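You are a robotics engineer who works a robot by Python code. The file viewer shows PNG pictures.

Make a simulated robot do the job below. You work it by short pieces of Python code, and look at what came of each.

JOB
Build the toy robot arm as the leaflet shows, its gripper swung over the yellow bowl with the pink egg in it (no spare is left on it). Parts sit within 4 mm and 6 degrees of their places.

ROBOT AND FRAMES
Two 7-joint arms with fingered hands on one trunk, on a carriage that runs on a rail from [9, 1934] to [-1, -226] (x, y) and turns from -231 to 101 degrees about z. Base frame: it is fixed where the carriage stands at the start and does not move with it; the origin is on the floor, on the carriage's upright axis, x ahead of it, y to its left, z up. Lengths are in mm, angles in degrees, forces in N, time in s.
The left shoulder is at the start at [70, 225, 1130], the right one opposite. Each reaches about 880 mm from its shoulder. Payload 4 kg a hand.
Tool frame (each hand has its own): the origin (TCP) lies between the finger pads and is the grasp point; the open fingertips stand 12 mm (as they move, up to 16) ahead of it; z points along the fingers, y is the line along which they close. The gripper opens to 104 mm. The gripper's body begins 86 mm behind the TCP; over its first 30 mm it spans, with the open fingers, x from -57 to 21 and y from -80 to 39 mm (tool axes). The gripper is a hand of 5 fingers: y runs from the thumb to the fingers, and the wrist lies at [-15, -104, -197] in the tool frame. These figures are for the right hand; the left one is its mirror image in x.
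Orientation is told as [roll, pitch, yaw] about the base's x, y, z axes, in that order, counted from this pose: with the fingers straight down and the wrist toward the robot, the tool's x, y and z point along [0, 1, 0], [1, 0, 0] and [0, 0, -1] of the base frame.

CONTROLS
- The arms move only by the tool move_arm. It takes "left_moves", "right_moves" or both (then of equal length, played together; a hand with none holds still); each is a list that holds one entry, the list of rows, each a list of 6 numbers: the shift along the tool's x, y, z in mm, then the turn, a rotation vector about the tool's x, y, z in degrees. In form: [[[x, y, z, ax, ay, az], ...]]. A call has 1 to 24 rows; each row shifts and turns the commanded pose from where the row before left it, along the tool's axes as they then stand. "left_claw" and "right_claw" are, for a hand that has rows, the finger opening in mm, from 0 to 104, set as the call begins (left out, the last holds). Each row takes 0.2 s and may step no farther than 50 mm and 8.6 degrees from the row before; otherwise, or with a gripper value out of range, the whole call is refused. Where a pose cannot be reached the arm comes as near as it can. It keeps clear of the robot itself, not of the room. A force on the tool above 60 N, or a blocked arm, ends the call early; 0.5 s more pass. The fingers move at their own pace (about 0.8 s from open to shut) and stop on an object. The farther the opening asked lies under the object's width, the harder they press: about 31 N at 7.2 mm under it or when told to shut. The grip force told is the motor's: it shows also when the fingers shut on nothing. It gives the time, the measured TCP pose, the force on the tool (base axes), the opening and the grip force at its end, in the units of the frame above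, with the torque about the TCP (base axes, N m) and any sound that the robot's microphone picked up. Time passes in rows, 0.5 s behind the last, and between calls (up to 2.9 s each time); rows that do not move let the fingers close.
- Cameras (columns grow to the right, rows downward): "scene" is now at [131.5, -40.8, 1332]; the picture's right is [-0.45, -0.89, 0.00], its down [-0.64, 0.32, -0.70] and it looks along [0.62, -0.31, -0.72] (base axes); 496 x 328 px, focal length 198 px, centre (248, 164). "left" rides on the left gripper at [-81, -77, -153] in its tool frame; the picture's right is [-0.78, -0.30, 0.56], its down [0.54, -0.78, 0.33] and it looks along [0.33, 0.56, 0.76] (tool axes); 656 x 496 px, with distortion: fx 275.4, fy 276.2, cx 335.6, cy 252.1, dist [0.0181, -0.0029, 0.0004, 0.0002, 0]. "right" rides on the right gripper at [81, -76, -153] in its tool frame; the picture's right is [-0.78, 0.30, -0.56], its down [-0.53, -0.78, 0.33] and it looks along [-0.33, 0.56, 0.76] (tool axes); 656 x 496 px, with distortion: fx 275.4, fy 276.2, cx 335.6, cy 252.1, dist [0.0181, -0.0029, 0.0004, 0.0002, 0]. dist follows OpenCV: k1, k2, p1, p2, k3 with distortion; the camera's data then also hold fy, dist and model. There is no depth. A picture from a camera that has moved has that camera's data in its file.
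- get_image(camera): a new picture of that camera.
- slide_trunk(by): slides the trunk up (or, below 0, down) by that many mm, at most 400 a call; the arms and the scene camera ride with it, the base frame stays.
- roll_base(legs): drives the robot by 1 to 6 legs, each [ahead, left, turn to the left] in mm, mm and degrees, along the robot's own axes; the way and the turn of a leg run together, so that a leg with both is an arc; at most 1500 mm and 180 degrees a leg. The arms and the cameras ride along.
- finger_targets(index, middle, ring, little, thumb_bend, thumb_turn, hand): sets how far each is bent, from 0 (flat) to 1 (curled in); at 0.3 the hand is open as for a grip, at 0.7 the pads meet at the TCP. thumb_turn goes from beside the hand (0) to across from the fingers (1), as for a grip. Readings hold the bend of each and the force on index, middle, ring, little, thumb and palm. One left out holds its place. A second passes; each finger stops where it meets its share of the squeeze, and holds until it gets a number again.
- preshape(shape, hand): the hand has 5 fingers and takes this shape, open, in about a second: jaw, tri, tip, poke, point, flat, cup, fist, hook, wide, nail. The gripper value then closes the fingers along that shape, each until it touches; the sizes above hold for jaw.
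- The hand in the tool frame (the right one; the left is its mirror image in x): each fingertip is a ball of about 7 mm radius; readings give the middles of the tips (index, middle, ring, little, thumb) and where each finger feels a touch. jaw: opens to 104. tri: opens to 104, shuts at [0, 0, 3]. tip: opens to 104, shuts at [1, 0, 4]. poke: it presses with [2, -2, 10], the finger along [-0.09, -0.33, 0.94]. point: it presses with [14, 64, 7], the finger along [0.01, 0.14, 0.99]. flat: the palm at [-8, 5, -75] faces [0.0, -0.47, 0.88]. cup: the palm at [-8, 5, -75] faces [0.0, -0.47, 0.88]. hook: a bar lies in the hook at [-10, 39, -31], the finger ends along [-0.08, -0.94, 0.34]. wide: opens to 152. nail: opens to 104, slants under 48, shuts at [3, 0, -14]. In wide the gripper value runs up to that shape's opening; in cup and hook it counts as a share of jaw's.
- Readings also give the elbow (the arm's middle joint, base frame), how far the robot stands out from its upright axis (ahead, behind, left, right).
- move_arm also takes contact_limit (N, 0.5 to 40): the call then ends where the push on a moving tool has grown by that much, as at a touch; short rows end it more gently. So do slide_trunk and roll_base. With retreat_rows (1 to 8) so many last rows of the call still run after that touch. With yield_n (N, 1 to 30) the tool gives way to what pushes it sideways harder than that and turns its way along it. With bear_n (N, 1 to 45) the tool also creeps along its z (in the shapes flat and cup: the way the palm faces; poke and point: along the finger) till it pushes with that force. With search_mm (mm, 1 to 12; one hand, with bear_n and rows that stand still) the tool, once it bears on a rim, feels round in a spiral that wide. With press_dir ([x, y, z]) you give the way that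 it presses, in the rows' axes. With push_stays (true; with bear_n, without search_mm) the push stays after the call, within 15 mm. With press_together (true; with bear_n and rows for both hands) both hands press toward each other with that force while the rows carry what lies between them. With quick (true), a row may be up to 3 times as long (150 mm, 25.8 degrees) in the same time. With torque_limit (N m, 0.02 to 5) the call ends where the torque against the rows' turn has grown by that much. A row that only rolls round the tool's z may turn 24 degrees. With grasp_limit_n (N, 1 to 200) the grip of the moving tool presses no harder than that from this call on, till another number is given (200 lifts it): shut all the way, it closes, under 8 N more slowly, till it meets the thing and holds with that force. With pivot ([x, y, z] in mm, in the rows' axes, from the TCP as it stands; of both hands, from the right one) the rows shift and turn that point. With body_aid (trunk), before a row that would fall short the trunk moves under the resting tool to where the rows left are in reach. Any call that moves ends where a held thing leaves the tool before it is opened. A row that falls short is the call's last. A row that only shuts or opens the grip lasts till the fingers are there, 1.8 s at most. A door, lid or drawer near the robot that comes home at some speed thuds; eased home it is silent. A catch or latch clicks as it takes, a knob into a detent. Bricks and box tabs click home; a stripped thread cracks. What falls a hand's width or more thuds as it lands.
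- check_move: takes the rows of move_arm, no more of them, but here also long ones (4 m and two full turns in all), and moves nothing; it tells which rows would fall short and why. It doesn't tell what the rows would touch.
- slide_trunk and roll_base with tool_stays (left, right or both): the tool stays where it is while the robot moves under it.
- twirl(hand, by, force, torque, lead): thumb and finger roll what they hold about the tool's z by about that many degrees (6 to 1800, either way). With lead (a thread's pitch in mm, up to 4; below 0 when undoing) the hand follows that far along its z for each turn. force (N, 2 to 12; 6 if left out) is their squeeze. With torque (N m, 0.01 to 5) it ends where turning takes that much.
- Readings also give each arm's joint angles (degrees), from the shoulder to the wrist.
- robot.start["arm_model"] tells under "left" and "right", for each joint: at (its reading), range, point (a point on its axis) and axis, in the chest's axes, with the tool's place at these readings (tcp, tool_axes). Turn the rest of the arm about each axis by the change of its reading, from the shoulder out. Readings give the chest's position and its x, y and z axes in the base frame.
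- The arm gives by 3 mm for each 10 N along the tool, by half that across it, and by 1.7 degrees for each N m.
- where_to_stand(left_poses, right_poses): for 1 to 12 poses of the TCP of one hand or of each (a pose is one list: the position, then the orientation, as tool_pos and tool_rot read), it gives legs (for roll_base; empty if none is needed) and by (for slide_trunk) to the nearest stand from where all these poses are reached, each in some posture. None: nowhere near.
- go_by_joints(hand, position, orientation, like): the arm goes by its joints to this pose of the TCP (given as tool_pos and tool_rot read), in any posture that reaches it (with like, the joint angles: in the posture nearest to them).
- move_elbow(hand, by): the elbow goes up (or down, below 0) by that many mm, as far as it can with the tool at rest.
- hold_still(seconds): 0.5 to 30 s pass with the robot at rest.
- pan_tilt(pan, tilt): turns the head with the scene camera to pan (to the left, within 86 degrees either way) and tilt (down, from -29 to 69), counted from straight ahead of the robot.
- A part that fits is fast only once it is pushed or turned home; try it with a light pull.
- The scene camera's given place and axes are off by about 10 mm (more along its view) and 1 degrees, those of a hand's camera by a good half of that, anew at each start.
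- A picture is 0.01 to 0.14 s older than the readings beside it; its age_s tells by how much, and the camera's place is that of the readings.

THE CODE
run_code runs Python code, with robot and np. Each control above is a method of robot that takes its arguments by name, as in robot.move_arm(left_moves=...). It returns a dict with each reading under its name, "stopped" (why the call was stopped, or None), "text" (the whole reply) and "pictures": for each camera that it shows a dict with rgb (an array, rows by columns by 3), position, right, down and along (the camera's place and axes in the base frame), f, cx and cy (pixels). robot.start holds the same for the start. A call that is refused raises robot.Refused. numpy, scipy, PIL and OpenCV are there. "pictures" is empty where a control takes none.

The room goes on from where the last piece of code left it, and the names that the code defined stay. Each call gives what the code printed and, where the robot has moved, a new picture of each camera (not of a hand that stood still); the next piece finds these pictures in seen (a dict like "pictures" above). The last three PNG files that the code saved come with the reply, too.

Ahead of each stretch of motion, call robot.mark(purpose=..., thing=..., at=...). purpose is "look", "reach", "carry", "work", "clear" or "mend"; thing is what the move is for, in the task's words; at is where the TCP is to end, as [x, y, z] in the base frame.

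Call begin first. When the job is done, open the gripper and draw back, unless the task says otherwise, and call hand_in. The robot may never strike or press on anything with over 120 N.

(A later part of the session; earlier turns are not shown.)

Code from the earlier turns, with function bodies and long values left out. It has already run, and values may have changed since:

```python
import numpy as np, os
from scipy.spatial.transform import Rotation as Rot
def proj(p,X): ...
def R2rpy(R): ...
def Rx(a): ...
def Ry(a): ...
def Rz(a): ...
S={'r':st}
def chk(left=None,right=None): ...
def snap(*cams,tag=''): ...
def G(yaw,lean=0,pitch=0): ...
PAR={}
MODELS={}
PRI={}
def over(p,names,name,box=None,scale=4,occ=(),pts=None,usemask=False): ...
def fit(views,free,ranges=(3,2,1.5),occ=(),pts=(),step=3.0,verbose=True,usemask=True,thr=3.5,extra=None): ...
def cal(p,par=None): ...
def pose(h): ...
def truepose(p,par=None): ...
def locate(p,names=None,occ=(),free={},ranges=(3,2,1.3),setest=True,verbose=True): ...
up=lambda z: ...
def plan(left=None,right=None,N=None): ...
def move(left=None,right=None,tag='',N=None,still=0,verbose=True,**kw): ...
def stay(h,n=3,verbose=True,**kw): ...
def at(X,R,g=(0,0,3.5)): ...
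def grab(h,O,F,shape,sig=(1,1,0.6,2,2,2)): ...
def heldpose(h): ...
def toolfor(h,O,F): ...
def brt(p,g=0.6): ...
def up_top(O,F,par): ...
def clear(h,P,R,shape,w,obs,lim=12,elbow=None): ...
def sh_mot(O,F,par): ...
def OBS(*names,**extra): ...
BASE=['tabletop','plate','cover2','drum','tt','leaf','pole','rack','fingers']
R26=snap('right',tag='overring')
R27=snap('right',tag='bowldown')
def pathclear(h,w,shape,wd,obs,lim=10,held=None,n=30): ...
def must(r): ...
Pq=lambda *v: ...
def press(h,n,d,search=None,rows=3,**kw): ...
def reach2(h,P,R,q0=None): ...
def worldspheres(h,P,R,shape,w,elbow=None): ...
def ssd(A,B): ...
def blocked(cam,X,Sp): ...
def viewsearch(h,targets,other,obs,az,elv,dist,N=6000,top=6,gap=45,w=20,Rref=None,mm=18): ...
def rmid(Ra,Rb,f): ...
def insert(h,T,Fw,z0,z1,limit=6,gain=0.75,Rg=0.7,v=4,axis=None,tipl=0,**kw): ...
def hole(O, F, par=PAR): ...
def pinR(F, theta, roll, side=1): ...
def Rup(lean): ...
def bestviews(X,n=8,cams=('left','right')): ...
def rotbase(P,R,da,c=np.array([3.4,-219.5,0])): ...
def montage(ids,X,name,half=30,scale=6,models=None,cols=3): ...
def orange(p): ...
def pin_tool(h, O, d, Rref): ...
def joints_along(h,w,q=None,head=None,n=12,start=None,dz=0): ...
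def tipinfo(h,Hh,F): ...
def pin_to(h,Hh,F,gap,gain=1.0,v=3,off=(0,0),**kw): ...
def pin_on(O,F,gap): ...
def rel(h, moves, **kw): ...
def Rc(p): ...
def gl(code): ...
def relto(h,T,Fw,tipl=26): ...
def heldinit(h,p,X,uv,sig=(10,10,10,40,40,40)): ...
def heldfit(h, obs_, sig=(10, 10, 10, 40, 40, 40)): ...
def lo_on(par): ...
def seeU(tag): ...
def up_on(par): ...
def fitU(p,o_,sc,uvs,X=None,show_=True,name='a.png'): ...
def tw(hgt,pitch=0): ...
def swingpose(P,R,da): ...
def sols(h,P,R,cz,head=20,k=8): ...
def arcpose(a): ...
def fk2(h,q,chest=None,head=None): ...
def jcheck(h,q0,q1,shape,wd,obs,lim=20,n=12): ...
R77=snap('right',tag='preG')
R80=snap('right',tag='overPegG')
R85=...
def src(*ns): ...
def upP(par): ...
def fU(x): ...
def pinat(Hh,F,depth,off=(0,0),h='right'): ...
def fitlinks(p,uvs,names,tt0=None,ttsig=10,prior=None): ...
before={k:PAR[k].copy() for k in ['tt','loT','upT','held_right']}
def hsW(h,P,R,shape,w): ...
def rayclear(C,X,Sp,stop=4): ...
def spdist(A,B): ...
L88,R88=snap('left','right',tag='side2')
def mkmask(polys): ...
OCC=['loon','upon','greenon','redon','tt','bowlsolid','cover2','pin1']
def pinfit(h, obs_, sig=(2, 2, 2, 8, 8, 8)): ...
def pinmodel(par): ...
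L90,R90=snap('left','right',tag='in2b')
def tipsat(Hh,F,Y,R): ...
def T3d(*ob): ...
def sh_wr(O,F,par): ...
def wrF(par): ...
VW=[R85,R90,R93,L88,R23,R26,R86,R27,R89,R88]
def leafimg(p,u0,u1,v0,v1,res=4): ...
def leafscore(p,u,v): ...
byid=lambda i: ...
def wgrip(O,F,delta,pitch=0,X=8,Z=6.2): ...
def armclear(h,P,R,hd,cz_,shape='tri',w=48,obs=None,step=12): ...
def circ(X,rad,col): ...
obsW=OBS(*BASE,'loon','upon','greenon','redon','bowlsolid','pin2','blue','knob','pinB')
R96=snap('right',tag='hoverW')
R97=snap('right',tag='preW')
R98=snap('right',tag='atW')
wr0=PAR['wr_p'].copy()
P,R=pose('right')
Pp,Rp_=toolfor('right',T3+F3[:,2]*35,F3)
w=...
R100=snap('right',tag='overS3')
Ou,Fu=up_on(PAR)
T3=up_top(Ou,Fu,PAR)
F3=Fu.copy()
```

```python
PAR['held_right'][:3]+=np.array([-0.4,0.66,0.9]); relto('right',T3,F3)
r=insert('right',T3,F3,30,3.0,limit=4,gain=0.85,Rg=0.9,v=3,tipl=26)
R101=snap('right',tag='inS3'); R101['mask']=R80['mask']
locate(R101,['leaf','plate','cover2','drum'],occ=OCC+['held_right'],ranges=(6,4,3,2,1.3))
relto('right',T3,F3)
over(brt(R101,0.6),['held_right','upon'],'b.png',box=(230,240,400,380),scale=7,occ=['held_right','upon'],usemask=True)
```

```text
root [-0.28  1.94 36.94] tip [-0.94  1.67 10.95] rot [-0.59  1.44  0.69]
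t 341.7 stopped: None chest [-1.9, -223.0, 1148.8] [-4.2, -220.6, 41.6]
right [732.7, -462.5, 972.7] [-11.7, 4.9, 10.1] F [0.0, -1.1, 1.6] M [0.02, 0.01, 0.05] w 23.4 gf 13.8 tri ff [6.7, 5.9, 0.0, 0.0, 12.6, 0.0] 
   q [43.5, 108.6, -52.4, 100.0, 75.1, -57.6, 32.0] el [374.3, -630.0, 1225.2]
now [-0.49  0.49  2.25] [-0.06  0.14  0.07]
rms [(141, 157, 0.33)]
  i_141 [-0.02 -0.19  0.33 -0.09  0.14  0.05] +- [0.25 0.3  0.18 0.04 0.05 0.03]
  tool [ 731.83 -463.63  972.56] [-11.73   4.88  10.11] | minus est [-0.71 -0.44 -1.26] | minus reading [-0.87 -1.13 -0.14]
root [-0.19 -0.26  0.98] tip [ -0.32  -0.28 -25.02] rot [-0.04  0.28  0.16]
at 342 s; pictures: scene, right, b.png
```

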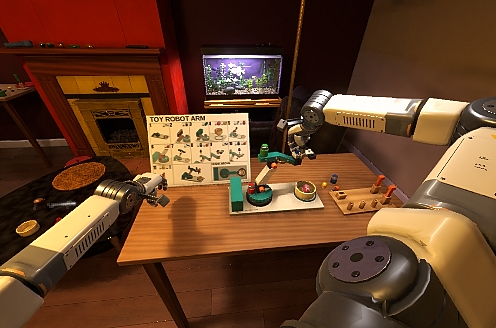

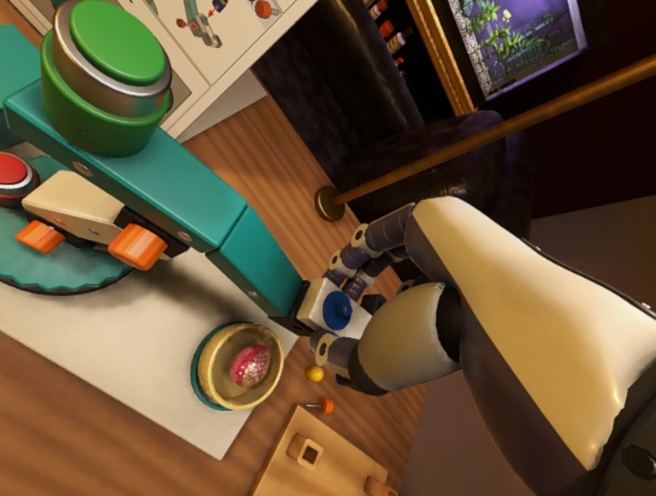

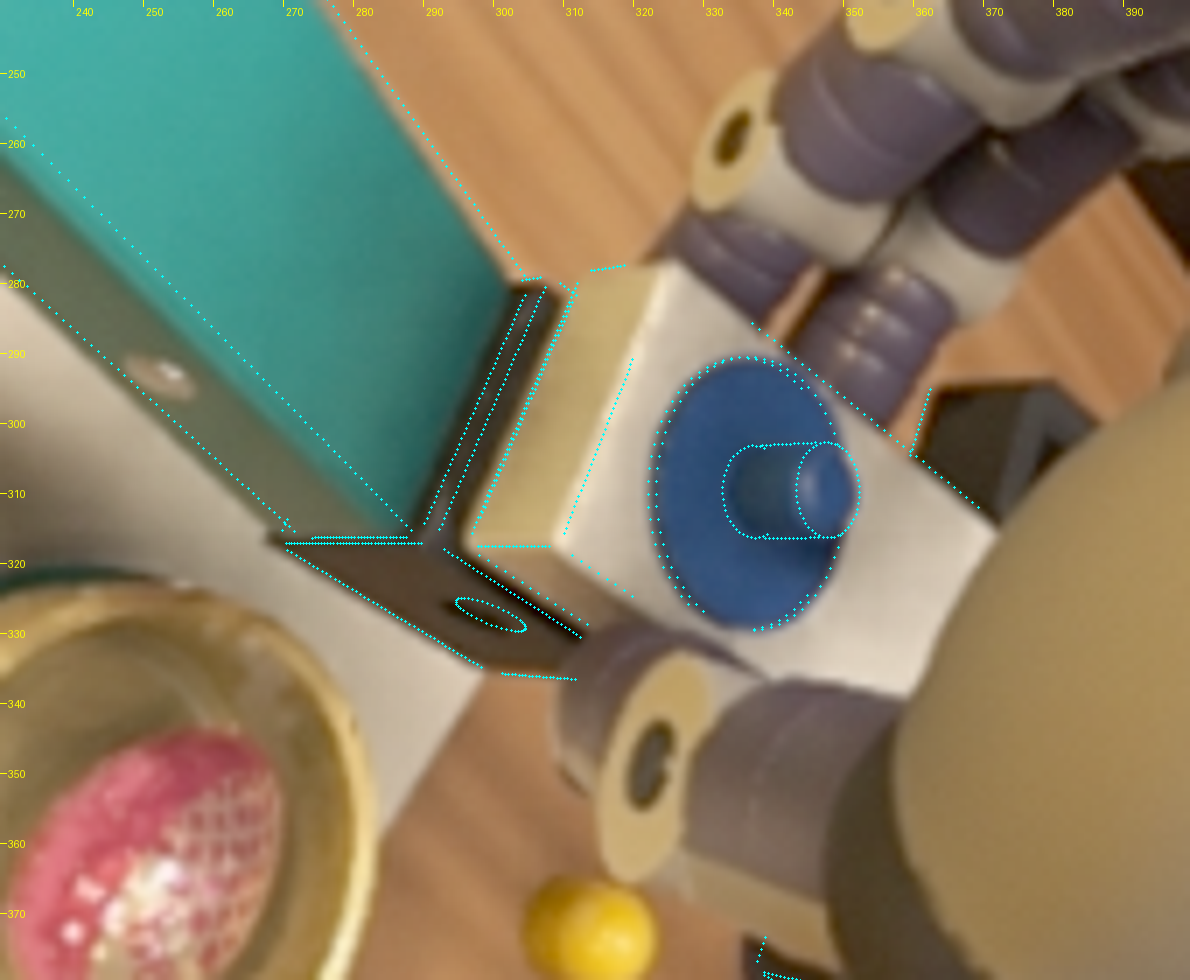

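```python
robot.mark(purpose='work',thing='wrist part: press home',at=[float(x) for x in pose('right')[0]-up(1.5)])
r=press('right',6,-F3[:,2],rows=5)
R102=snap('right',tag='pressS3'); R102['mask']=R80['mask']
locate(R102,['leaf','plate','cover2','drum'],occ=OCC+['held_right'],ranges=(6,4,3,2,1.3))
fit([(R102,['held_right'])],{'held_right':[0,1,2,3,4,5]},ranges=(3,2,1.3),occ=['held_right'],step=1.5)
fit([(R102,['upon'])],{'upT':[0,1,2,3]},ranges=(3,2,1.3),occ=OCC+['pin2','held_right'],step=2)
Ou,Fu=up_on(PAR); T3=up_top(Ou,Fu,PAR); F3=Fu.copy(); print(T3,np.degrees(Rot.from_matrix(Fu).as_euler('ZYX')))
relto('right',T3,F3)
over(brt(R102,0.5),['held_right','upon'],'b.png',box=(250,260,370,360),scale=10,occ=['held_right','upon'],usemask=True)
```

```text
>> []
t 342.9 stopped: None chest [-1.2, -222.4, 1149.1] [-4.2, -220.5, 41.7]
right [732.0, -463.3, 971.7] [-11.7, 4.6, 10.1] F [0.0, -0.8, 4.4] M [0.03, -0.04, 0.0] w 23.5 gf 13.3 tri ff [7.0, 6.2, 0.1, 0.1, 13.2, 0.0] 
   q [43.4, 108.6, -52.7, 100.0, 75.0, -57.2, 32.3] el [374.3, -630.0, 1225.2]
moved [ 0.17  0.33 -0.86]
rms [(142, 155, 0.3)]
  i_142 [-0.69 -0.05  0.01 -0.06 -0.05  0.05] +- [0.25 0.29 0.18 0.04 0.05 0.03]
  tool [ 731.54 -463.71  971.6 ] [-11.76   4.69  10.06] | minus est [-0.46 -0.41 -0.1 ] | minus reading [-0.46 -0.41 -0.1 ]
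rms [(142, 310, 0.43)]
  held_right [ 0.3  -0.61 -1.76  0.36  1.04  0.02] +- [0.15 0.13 0.29 0.21 0.22 0.11]
rms [(142, 434, 0.42)]
  upT [-1.69  1.6   0.36 -0.31] +- [0.07 0.05 0.07 0.03]
[ 728.94 -458.94  959.4 ] [-78.92   2.5   -0.98]
root [-1.32 -0.93  4.44] tip [ -0.71  -1.04 -21.55] rot [-0.25 -1.34 -0.41]
at 343 s; pictures: scene, b.png
```

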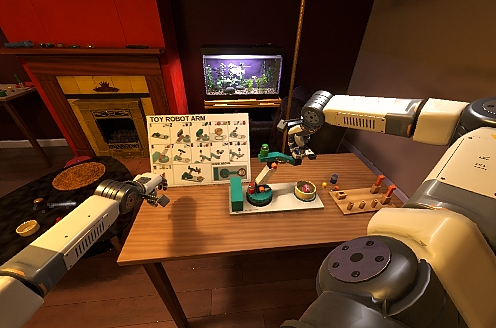

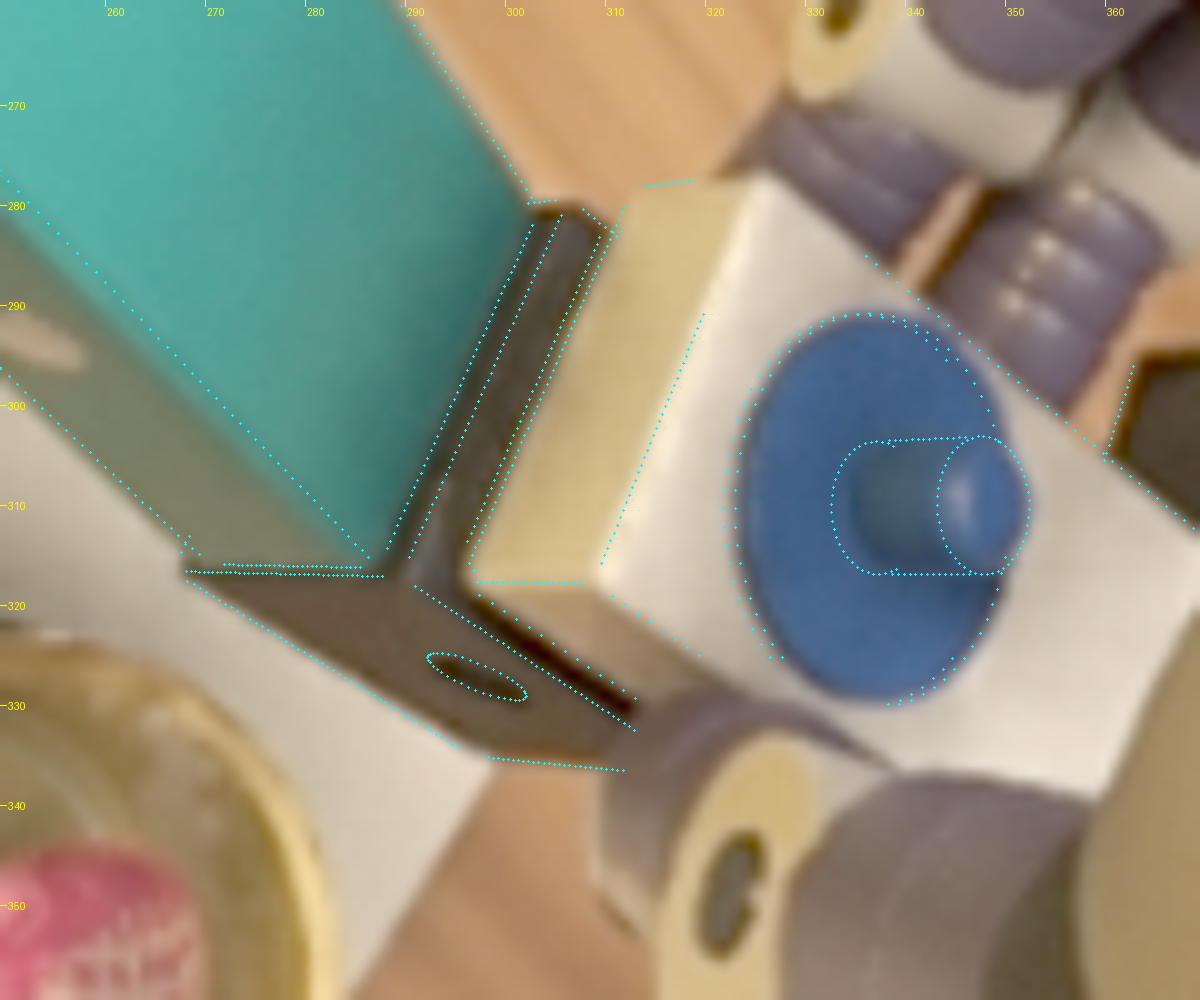

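```python
cur={k:PAR[k].copy() for k in ['tt','loT','upT','ten','wr_p']}
par=dict(PAR); par.update({k:before[k] for k in ['tt','loT','upT']}); Ob,Fb=up_on(par); Tb=up_top(Ob,Fb,par)
for d in (20,22,24,26,28):
    print(d,[np.round(np.array(proj(cal(R85),Tb+Fb@np.array([10.11,y,-d]))).ravel()[:2],1).tolist() for y in (6.1,-6.1)])
print('seen (342.3,100.5),(356.3,114.8); top-of-wall model',[np.round(np.array(proj(cal(R85),Tb+Fb@np.array([10.11,y,-2.5]))).ravel()[:2],1).tolist() for y in (6.1,-6.1)],'seen (351.5,87.5),(369,103.7)')
PAR['wr_p']=wr0.copy()
fit([(p,['wrist']) for p in VW+[R97,R98]],{'ten':[0,1,2,5,6]},ranges=(2,1.5,1.2),occ=['wrist','loon'],step=1.5)
montage([R26['id'],R27['id'],L88['id'],R98['id'],R97['id'],R90['id']],wrF(PAR)[0]-wrF(PAR)[1][:,2]*13,'a.png',half=24,scale=9,cols=3,models=['wrist'])
tenW=PAR['ten'].copy(); PAR['ten']=cur['ten'].copy()
```

```text
20 [[343.3, 97.9], [358.8, 112.9]]
22 [[342.4, 98.9], [357.8, 113.8]]
24 [[341.6, 100.0], [356.9, 114.6]]
26 [[340.8, 101.0], [355.9, 115.4]]
28 [[340.0, 102.0], [355.0, 116.2]]
seen (342.3,100.5),(356.3,114.8); top-of-wall model [[351.5, 87.5], [368.6, 104.4]] seen (351.5,87.5),(369,103.7)
rms [(117, 501, 0.32), (127, 506, 0.33), (132, 411, 0.3), (122, 272, 0.42), (39, 502, 0.38), (44, 475, 0.37), (119, 493, 0.35), (45, 518, 0.38), (125, 402, 0.33), (123, 494, 0.34), (136, 431, 0.32), (138, 339, 0.4)]
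  ten [ 9.74  5.99 26.31  2.2   1.8  14.87  3.46] +- [0.03 0.04 0.1  0.13 0.09]
at 343 s; pictures: a.png
```

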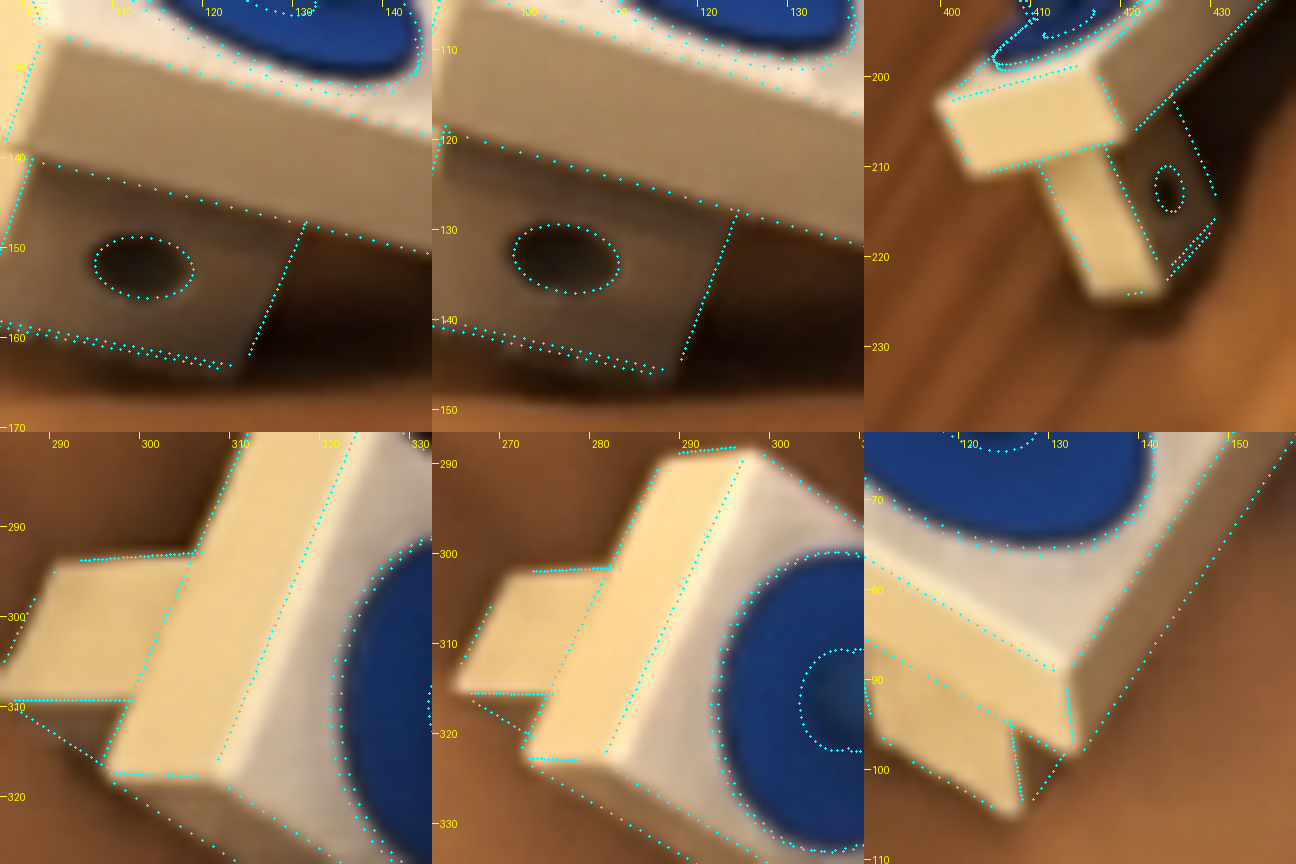

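```python
def wr_on(par):
    O,F=up_on(par); a=par['wrT']; D=F@Rz(a[3])@Ry(a[1])@Rx(a[2]); piv=up_top(O,F,par)-F[:,2]*12.9; return piv+D@np.array([0,0,14.9+a[0]]),D
PAR['wrT']=np.array([0,1.,0,0]); PRI['wrT']=(np.array([0,1.,0,0]),np.array([0.7,2,1.5,2]))
MODELS['wron']=lambda par: sh_wr(*wr_on(par),par)
robot.mark(purpose='clear',thing='wrist part',at=[float(x) for x in pose('right')[0]+up(40)])
stay('right',3,right_claw=44)
R103=snap('right',tag='relW'); R103['mask']=R77['mask']|R80['mask']
OCC=['loon','upon','greenon','redon','tt','bowlsolid','cover2','pin1','pin2','wron']
locate(R103,['leaf','plate','cover2','drum'],occ=OCC,ranges=(6,4,3,2,1.3))
fit([(R103,['upon','wron'])],{'upT':[0,1,2,3],'wrT':[0,1,2,3]},ranges=(4,3,2,1.3),occ=OCC,step=2)
Ou,Fu=up_on(PAR); T3=up_top(Ou,Fu,PAR); F3=Fu.copy(); print(T3,np.degrees(Rot.from_matrix(Fu).as_euler('ZYX')),wr_on(PAR)[0])
over(brt(R103,0.5),['wron','upon'],'b.png',box=(250,260,390,380),scale=9,occ=OCC,usemask=True)
```

```text
t 345.6 stopped: None chest [0.3, -222.1, 1148.8] [-4.2, -220.5, 41.7]
right [731.3, -463.6, 972.8] [-11.6, 4.9, 10.2] F [-0.3, -0.1, -0.1] M [0.0, 0.0, -0.02] w 44.2 gf 0.0 tri ff [0.0, 0.0, 0.0, 0.1, 0.0, 0.0] 
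   q [43.4, 108.5, -52.4, 99.8, 75.2, -57.6, 31.9] el [374.3, -630.0, 1225.2]
   tips [[8.7, 29.5, 3.6], [-9.6, 29.4, 3.6], [0.3, -29.6, 2.9]]
rms [(143, 151, 0.29)]
  i_143 [-0.81  0.88 -0.55 -0.24 -0.09 -0.  ] +- [0.25 0.3  0.18 0.04 0.05 0.03]
  tool [ 732.65 -463.45  972.28] [-11.77   4.98  10.1 ] | minus est [1.12 0.25 0.68] | minus reading [ 1.35  0.15 -0.52]
rms [(143, 570, 0.48)]
  upT [-2.14  0.37 -0.75 -0.04] +- [0.08 0.06 0.08 0.04]
  wrT [ 0.41 -0.11  0.73  0.31] +- [0.17 0.18 0.22 0.25]
[ 729.58 -458.69  961.08] [-78.61   1.27  -2.09] [ 729.48 -458.73  963.5 ]
at 346 s; pictures: scene, right, b.png
```

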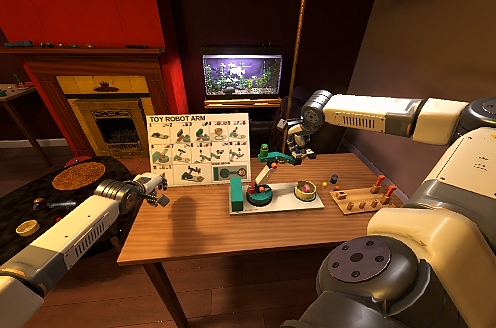

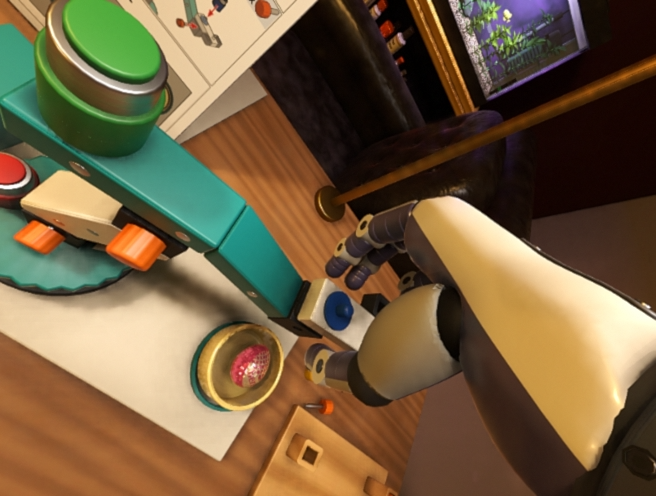

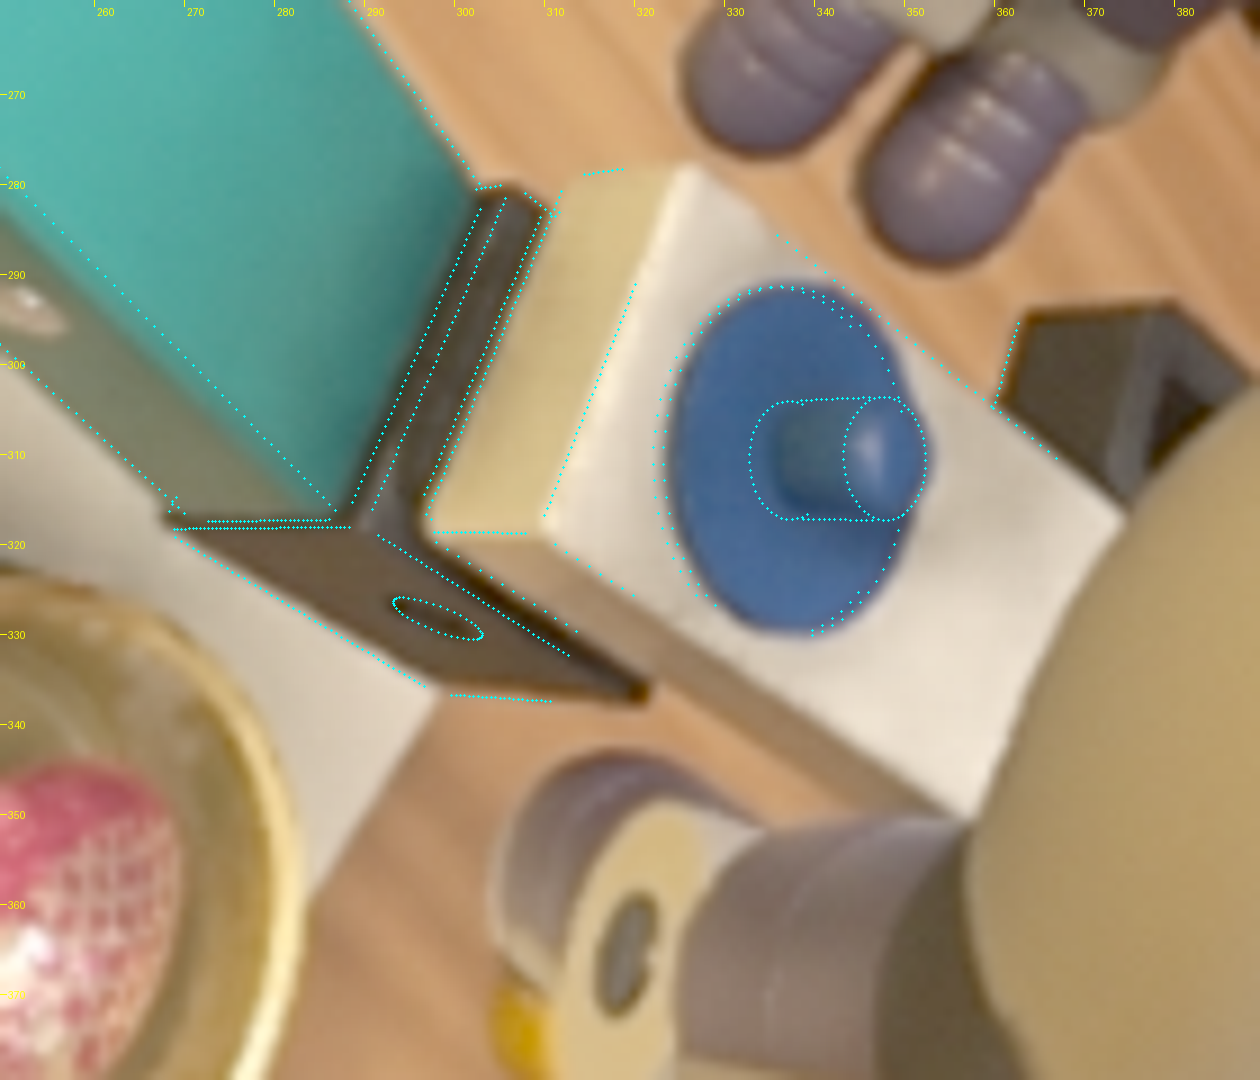

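```python
print(PAR['blue'],PAR['pinB'],PRI['pinB'],MODELS['knob'](PAR)[0].__dict__['O'])
XB=np.array([776.7,-671.8,798.]); XP=np.array([722,-650,788.])
print(bestviews(XB)); print(bestviews(XP))
ids=[b[2] for b in bestviews(XP)]
montage([ids[0],ids[3],ids[5],R90['id'],R100['id'],R102['id']],XP,'a.png',half=45,scale=5,cols=3,models=['pinB','blue','knob'])
```

```text
[ 776.71 -671.79    1.      1.  ] [ 726.66 -661.39  787.71  111.69    9.73] (array([ 726.6, -661.2,  788.8,  111. ,   10. ]), array([3. , 3. , 0.5, 5. , 3. ])) [ 747.4  -614.2   779.31]
[(70, 325, 100, 'right', 'up_rel', [385, 87]), (98, 484, 27, 'right', 'hole3', [355, 68]), (173, 243, 43, 'right', 'gripbowl', [482, 485]), (189, 280, 72, 'right', 'atC2', [97, 443]), (189, 280, 73, 'right', 'gripC', [97, 443]), (190, 281, 71, 'right', 'atC', [95, 441]), (205, 272, 42, 'right', 'prebowl', [444, 471]), (252, 342, 74, 'right', 'liftC', [172, 449])]
[(122, 578, 5, 'left', 'rolled', [419, 223]), (176, 253, 72, 'right', 'atC2', [166, 489]), (176, 254, 71, 'right', 'atC', [163, 487]), (176, 254, 73, 'right', 'gripC', [166, 489]), (238, 323, 74, 'right', 'liftC', [226, 484]), (239, 242, 116, 'right', 'gripA', [378, 248]), (239, 326, 70, 'right', 'preC', [206, 477]), (243, 246, 115, 'right', 'atA', [378, 249])]
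at 346 s; pictures: a.png
```

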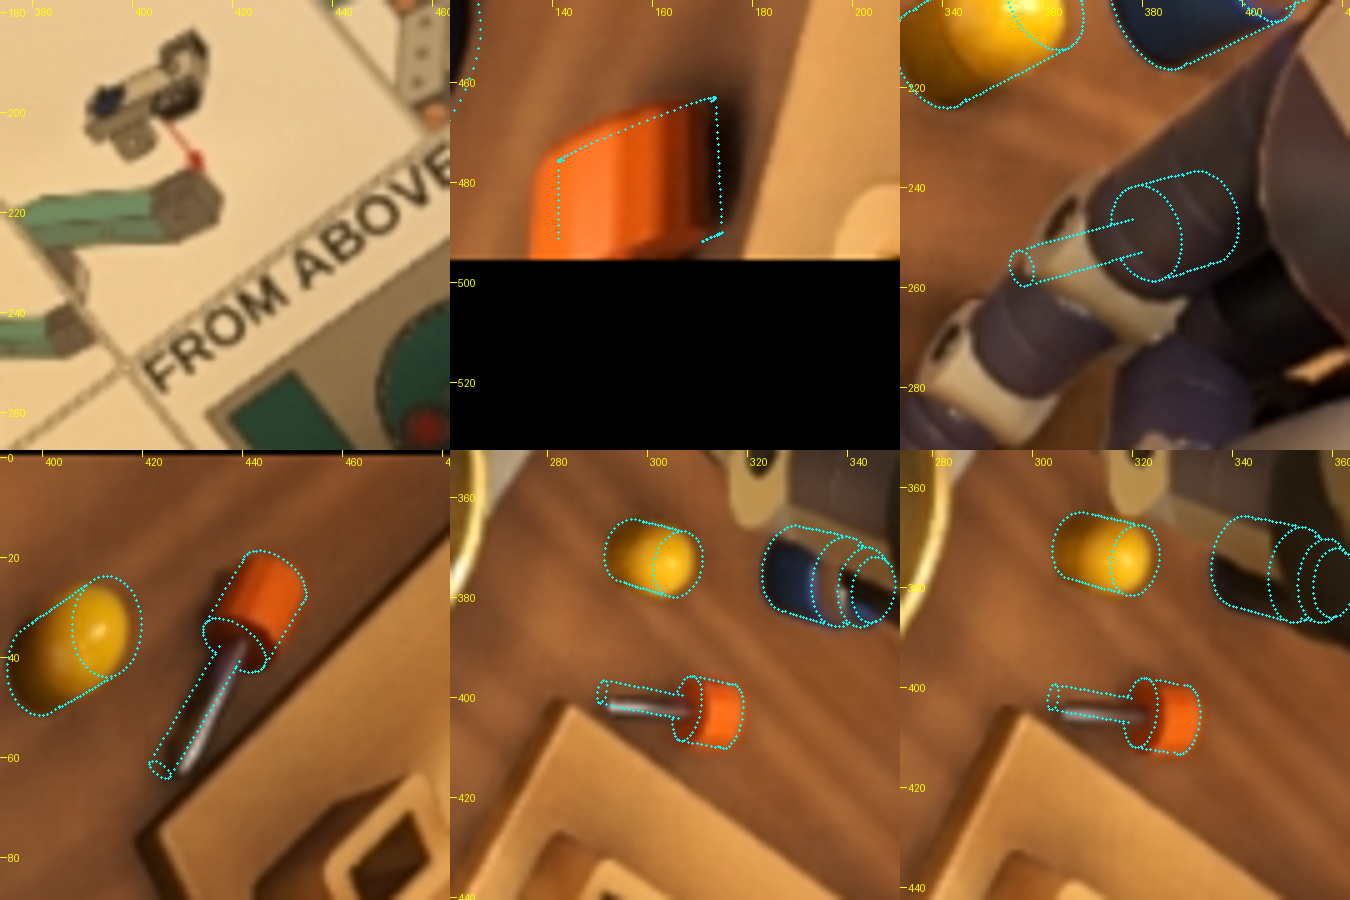

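```python
print(T3d((R90,(428,63)),(R100,(291.8,401.3)),(R102,(305.8,404.8))))
obsW=OBS(*BASE,'loon','upon','greenon','redon','bowlsolid','pin2','wron','knob','pinB')
XB=np.array([776.7,-671.8,779.3+16.5])
for yw in (-45,-35,-25,-10,10,20):
    for ln in (10,):
        R=G(yw,ln); P=at(XB,R)
        L,o=armclear('right',P,R,41.7,1150,obs=obsW,step=20)
        print(yw,ln,clear('right',P,R,'tri',44,obsW,30),round(L),[(x[0],x[2],x[3]) for x in o[::2]])
```

```text
(array([ 711.39, -628.59,  788.41]), [0.6, 0.5, 0.0])
-45 10 [(7.4, 'middle', 'tabletop'), (9.2, 'thumb', 'tabletop'), (10.6, 'index', 'tabletop'), (15.2, 'thumb', 'pinB'), (17.2, 'thumb', 'knob')] 571 [(36, 909, 44), (36, 927, 47), (36, 962, 51), (36, 1009, 46), (36, 1064, 37), (36, 1118, 29), (36, 1204, 15), (36, 1225, 11)]
-35 10 [(7.4, 'middle', 'tabletop'), (9.2, 'thumb', 'tabletop'), (10.6, 'index', 'tabletop'), (10.6, 'thumb', 'pinB'), (22.0, 'thumb', 'knob')] 577 [(37, 913, 44), (37, 928, 44), (37, 960, 47), (37, 1005, 46), (37, 1058, 37), (37, 1111, 29), (37, 1196, 16), (37, 1221, 14)]
-25 10 [(6.5, 'thumb', 'pinB'), (7.4, 'middle', 'tabletop'), (9.2, 'thumb', 'tabletop'), (10.6, 'index', 'tabletop'), (27.6, 'thumb', 'knob')] 587 [(42, 921, 43), (42, 933, 42), (42, 962, 43), (42, 1003, 46), (42, 1052, 37), (42, 1149, 22), (42, 1208, 13)]
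-10 10 [(3.6, 'thumb', 'pinB'), (7.4, 'middle', 'tabletop'), (9.2, 'thumb', 'tabletop'), (10.6, 'index', 'tabletop'), (29.9, 'thumb', 'rack')] 607 [(57, 941, 41), (57, 949, 46), (57, 971, 52), (57, 1005, 39), (57, 1046, 24), (57, 1129, 21), (57, 1185, 11)]
10 10 [(7.4, 'middle', 'tabletop'), (9.0, 'thumb', 'pinB'), (9.2, 'thumb', 'tabletop'), (10.6, 'index', 'tabletop'), (29.9, 'thumb', 'rack')] 642 [(57, 992, 40), (57, 1001, 45), (57, 1017, 50), (57, 1040, 45), (57, 1065, 36), (57, 1092, 24)]
20 10 [(7.4, 'middle', 'tabletop'), (9.2, 'thumb', 'tabletop'), (10.6, 'index', 'tabletop'), (13.7, 'thumb', 'pinB')] 662 []
at 346 s; pictures: none, as the robot has not moved
```

```python
PAR['pinB']=np.array([726.5,-661.2,787.9,114.8,-0.5]); PRI['pinB']=(np.array([726.5,-661.2,787.7,114.8,0]),np.array([3,3,0.4,5,1.]))
obsW=OBS(*BASE,'loon','upon','greenon','redon','bowlsolid','pin2','wron','knob','pinB')
RB=G(-40,10); PB=at(XB,RB); P,R=pose('right')
w=[(P-R[:,2]*45,R,15,20),(np.array([750,-590,1005.]),rmid(R,RB,0.55),42,60),(PB+np.array([0,0,110.]),RB,42,40),(PB+up(48),RB,25)]
pathclear('right',w,'tri',44,dict(obsW,blue=MODELS['blue'](PAR)),35)
q_=joints_along('right',w+[(PB,RB,10)],n=10); print(len(plan(None,w)['right']))
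```

```text
path: [(6.1, ('thumb', 'wron'), 0), (10.5, ('index', 'wron'), 0), (10.6, ('middle', 'wron'), 0), (13.4, ('index', 'upon'), 0), (13.4, ('thumb', 'upon'), 0), (15.4, ('middle', 'upon'), 0), (25.8, ('middle', 'blue'), 29), (26.5, ('thumb', 'blue'), 29), (28.0, ('index', 'blue'), 29), (28.9, ('ring', 'wron'), 0)]
[ 733. -460.  989.] [ 42. 109. -49. 100.  77. -59.  31.] [ 377. -624. 1231.] 456
[ 736. -469. 1015.] [ 41. 111. -46.  98.  80. -61.  31.] [ 371. -625. 1241.] 462
[ 743. -532. 1010.] [ 43. 116. -55.  94.  82. -54.  39.] [ 348. -633. 1254.] 480
[ 752. -589.  993.] [ 46. 117. -63.  88.  82. -49.  46.] [ 340. -638. 1251.] 501
[ 766. -640.  947.] [ 47. 114. -72.  81.  82. -42.  57.] [ 351. -638. 1235.] 529
[ 776. -670.  895.] [ 46. 109. -80.  74.  82. -34.  67.] [ 371. -631. 1217.] 553
[ 776. -672.  848.] [ 43. 105. -84.  71.  81. -28.  71.] [ 389. -624. 1202.] 562
[ 776. -672.  829.] [ 45. 103. -88.  69.  79. -26.  73.] [ 395. -621. 1191.] 566
[ 776. -672.  809.] [ 47. 101. -92.  68.  78. -24.  75.] [ 401. -619. 1181.] 570
[ 776. -672.  799.] [ 49. 100. -94.  67.  77. -23.  76.] [ 404. -617. 1175.] 573
14
at 346 s; pictures: none, as the robot has not moved
```

```python
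robot.mark(purpose='reach',thing='blue motor',at=[float(x) for x in PB])
must(move(right=w))
R104=snap('right',tag='preB'); R104['mask']=R77['mask']
OCC=['loon','upon','greenon','redon','tt','bowlsolid','cover2','pin1','pin2','wron']
locate(R104,['plate','rack','knob','blue'],occ=OCC+['knob','blue','pinB','fingers'],ranges=(6,4,3,2,1.3))
over(R104,['plate','rack','knob','blue','pinB','wron','fingers'],'a.png',box=(0,0,656,496),scale=2,occ=OCC,usemask=True)
```

```text
(off target by [-1.01 -0.83 -4.45] 0.4 )
t 348.8 stopped: None chest [0.4, -222.0, 1148.8] [-4.2, -220.5, 41.7]
right [775.3, -673.1, 842.8] [10.4, -0.2, -40.0] F [0.8, -0.2, 0.5] M [0.01, -0.04, 0.03] w 44.2 gf 0.0 tri ff [0.1, 0.0, 0.0, 0.0, 0.0, 0.2] 
   q [46.8, 104.5, -86.9, 70.3, 78.8, -27.8, 72.2] el [385.7, -624.6, 1196.3]
rms [(144, 245, 0.47)]
  i_144 [ 0.84  1.29 -0.83 -0.12  0.04 -0.06] +- [0.25 0.22 0.19 0.06 0.06 0.05]
  tool [ 774.89 -674.14  842.74] [ 10.18  -0.19 -40.2 ] | minus est [-0.41 -1.04 -0.06] | minus reading [-0.41 -1.04 -0.06]
at 349 s; pictures: scene, right, a.png
```

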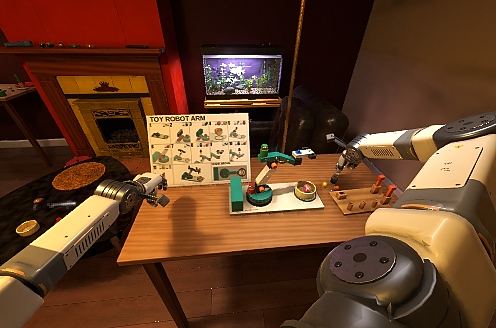

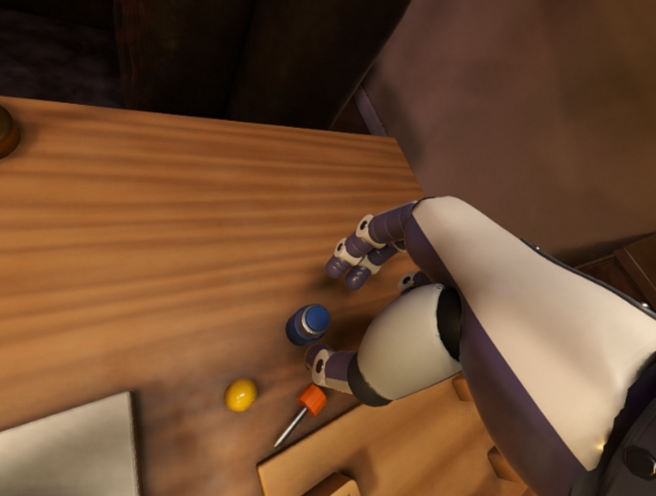

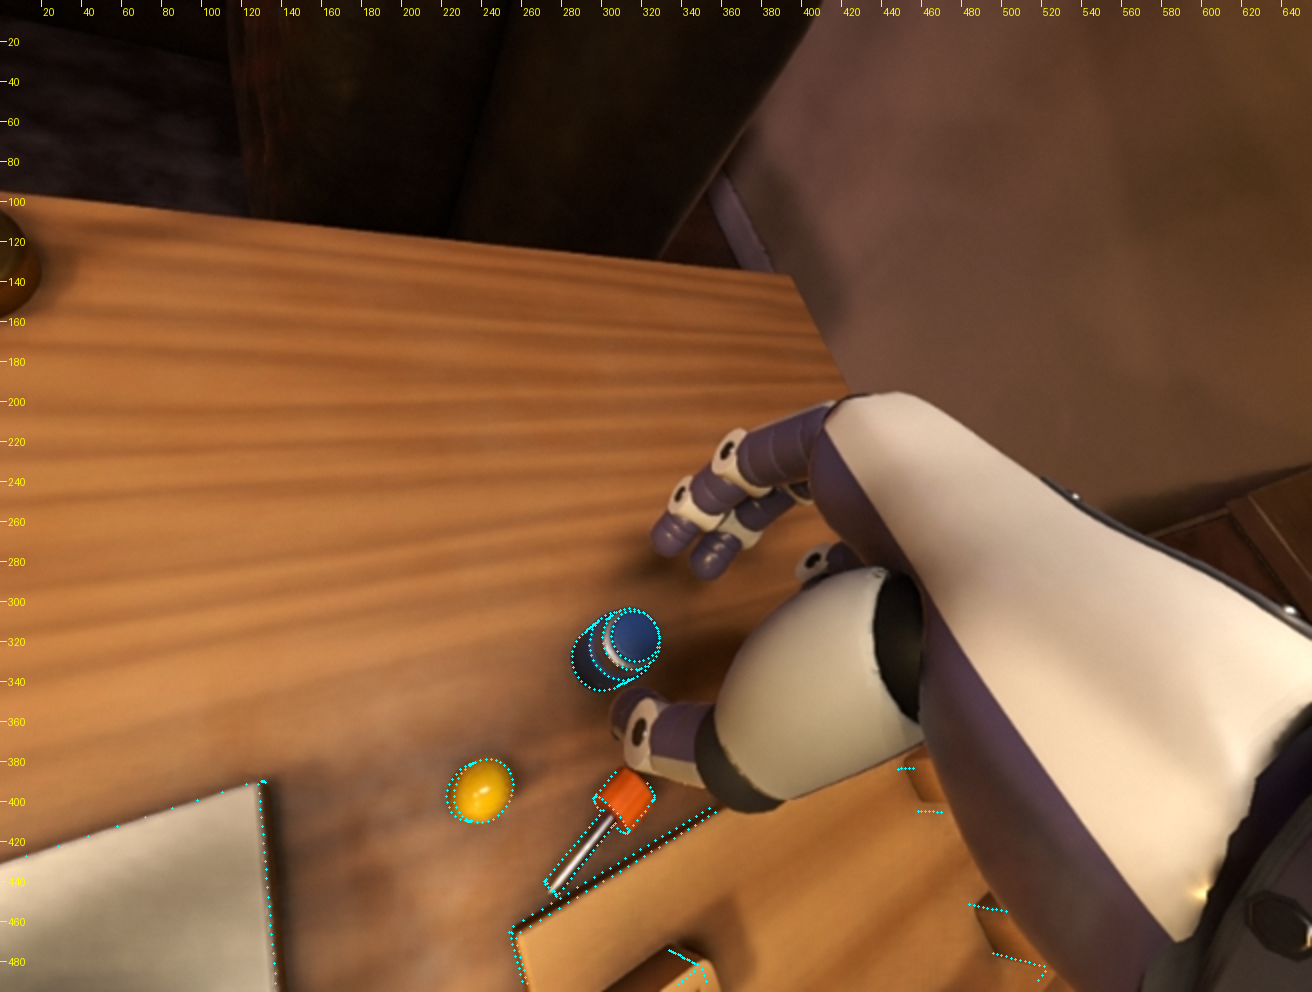

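```python
PB=at(XB,RB,(0,-1.5,3.5))
must(move(right=[(PB+up(0.8),RB,7)]))
R105=snap('right',tag='atB'); R105['mask']=R77['mask']
locate(R105,['plate','knob','blue','pinB'],occ=OCC+['knob','blue','pinB','fingers'],ranges=(5,3,2,1.3))
P,R=pose('right'); T_=np.array(S['r']['right_fingertips']); print(np.round((P+T_@R.T-np.array([776.7,-671.8,779.3]))@Rz(-40),1)[[0,1,4]])
over(R105,['plate','knob','blue','pinB'],'a.png',box=(200,220,440,496),scale=4,occ=OCC,usemask=True)
```

```text
t 350.8 stopped: None chest [0.4, -222.1, 1148.8] [-4.2, -220.5, 41.7]
right [778.5, -671.2, 799.6] [9.9, 0.3, -40.1] F [1.2, -0.4, 0.8] M [0.02, 0.0, -0.04] w 44.2 gf 0.0 tri ff [0.0, 0.0, 0.0, 0.0, 0.1, 0.1] 
   q [44.9, 99.5, -90.6, 66.0, 78.7, -23.4, 74.9] el [405.6, -615.7, 1175.3]
rms [(145, 193, 0.43)]
  i_145 [ 0.1   0.98 -0.44 -0.06  0.   -0.07] +- [0.22 0.19 0.14 0.07 0.07 0.05]
  tool [ 777.61 -672.29  799.06] [  9.9    0.24 -39.97] | minus est [-0.27  0.13 -0.81] | minus reading [-0.89 -1.09 -0.54]
[[ 30.5   9.4  17.6]
 [ 30.4  -8.6  14.4]
 [-28.6   1.   17.1]]
at 351 s; pictures: scene, right, a.png
```

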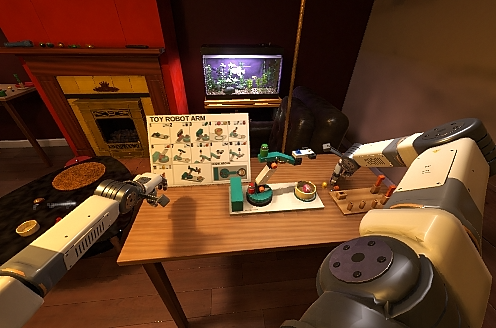

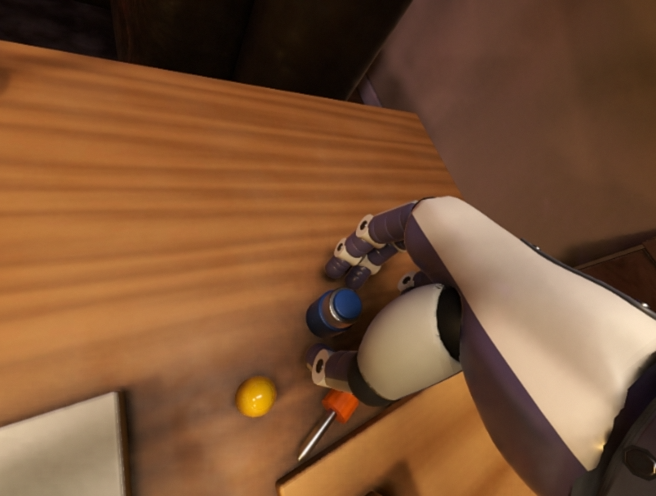

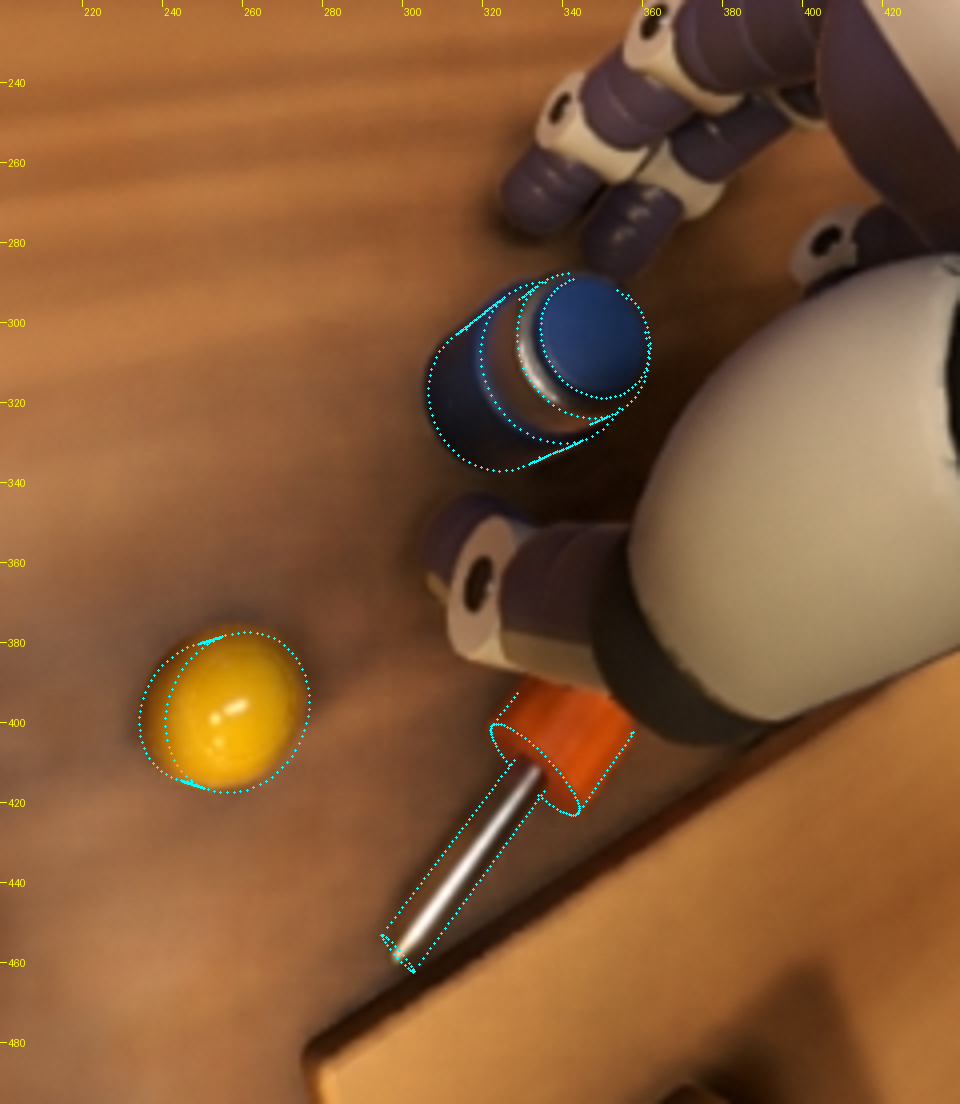

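```python
stay('right',5,right_claw=0,grasp_limit_n=15)
R106=snap('right',tag='gripB'); R106['mask']=R80['mask']
locate(R106,['plate','knob','pinB'],occ=OCC+['knob','blue','pinB','fingers'],ranges=(3,2,1.3))
grab('right',np.array([776.7,-671.8,779.3]),np.eye(3),sh_mot,sig=(2,2,0.4,2,2,2))
fit([(R106,['held_right'])],{'held_right':[0,1,2,3,4,5]},ranges=(5,3,2,1.3),occ=['held_right'],step=1.5)
print(heldpose('right'), truepose(R105)[0],truepose(R106)[0])
over(brt(R106,0.6),['held_right'],'a.png',box=(280,260,400,370),scale=8,occ=['held_right'],usemask=True)
```

```text
t 353.1 stopped: None chest [0.2, -222.0, 1148.8] [-4.2, -220.5, 41.7]
right [777.8, -671.5, 799.9] [9.9, 0.2, -40.1] F [0.4, 0.7, -0.1] M [0.0, -0.01, 0.0] w 18.1 gf 15.3 tri ff [7.5, 7.2, 0.0, 0.1, 14.4, 0.1] 
   q [44.9, 99.6, -90.5, 66.0, 78.5, -23.4, 75.0] el [404.4, -615.5, 1173.7]
   tips [[9.1, 14.7, 4.0], [-8.2, 16.6, 3.8], [-0.6, -18.3, 3.2]]
rms [(146, 75, 0.39)]
  i_146 [-0.21  0.14 -0.06 -0.01 -0.03 -0.01] +- [0.24 0.22 0.19 0.07 0.07 0.07]
  tool [ 779.2  -672.52  799.16] [ 10.12   0.17 -40.04] | minus est [ 1.59 -0.23  0.1 ] | minus reading [ 1.4  -1.02 -0.74]
rms [(146, 141, 0.4)]
  held_right [ 1.95  1.49  0.03 -0.17  2.12  0.  ] +- [0.21 0.19 0.37 0.5  0.23 2.35]
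(array([ 779.51, -670.85,  779.56]), array([[ 1.  ,  0.  , -0.03],
       [-0.  ,  1.  , -0.03],
       [ 0.03,  0.03,  1.  ]])) [ 777.61 -672.29  799.06] [ 779.2  -672.52  799.16]
at 353 s; pictures: scene, right, a.png
```

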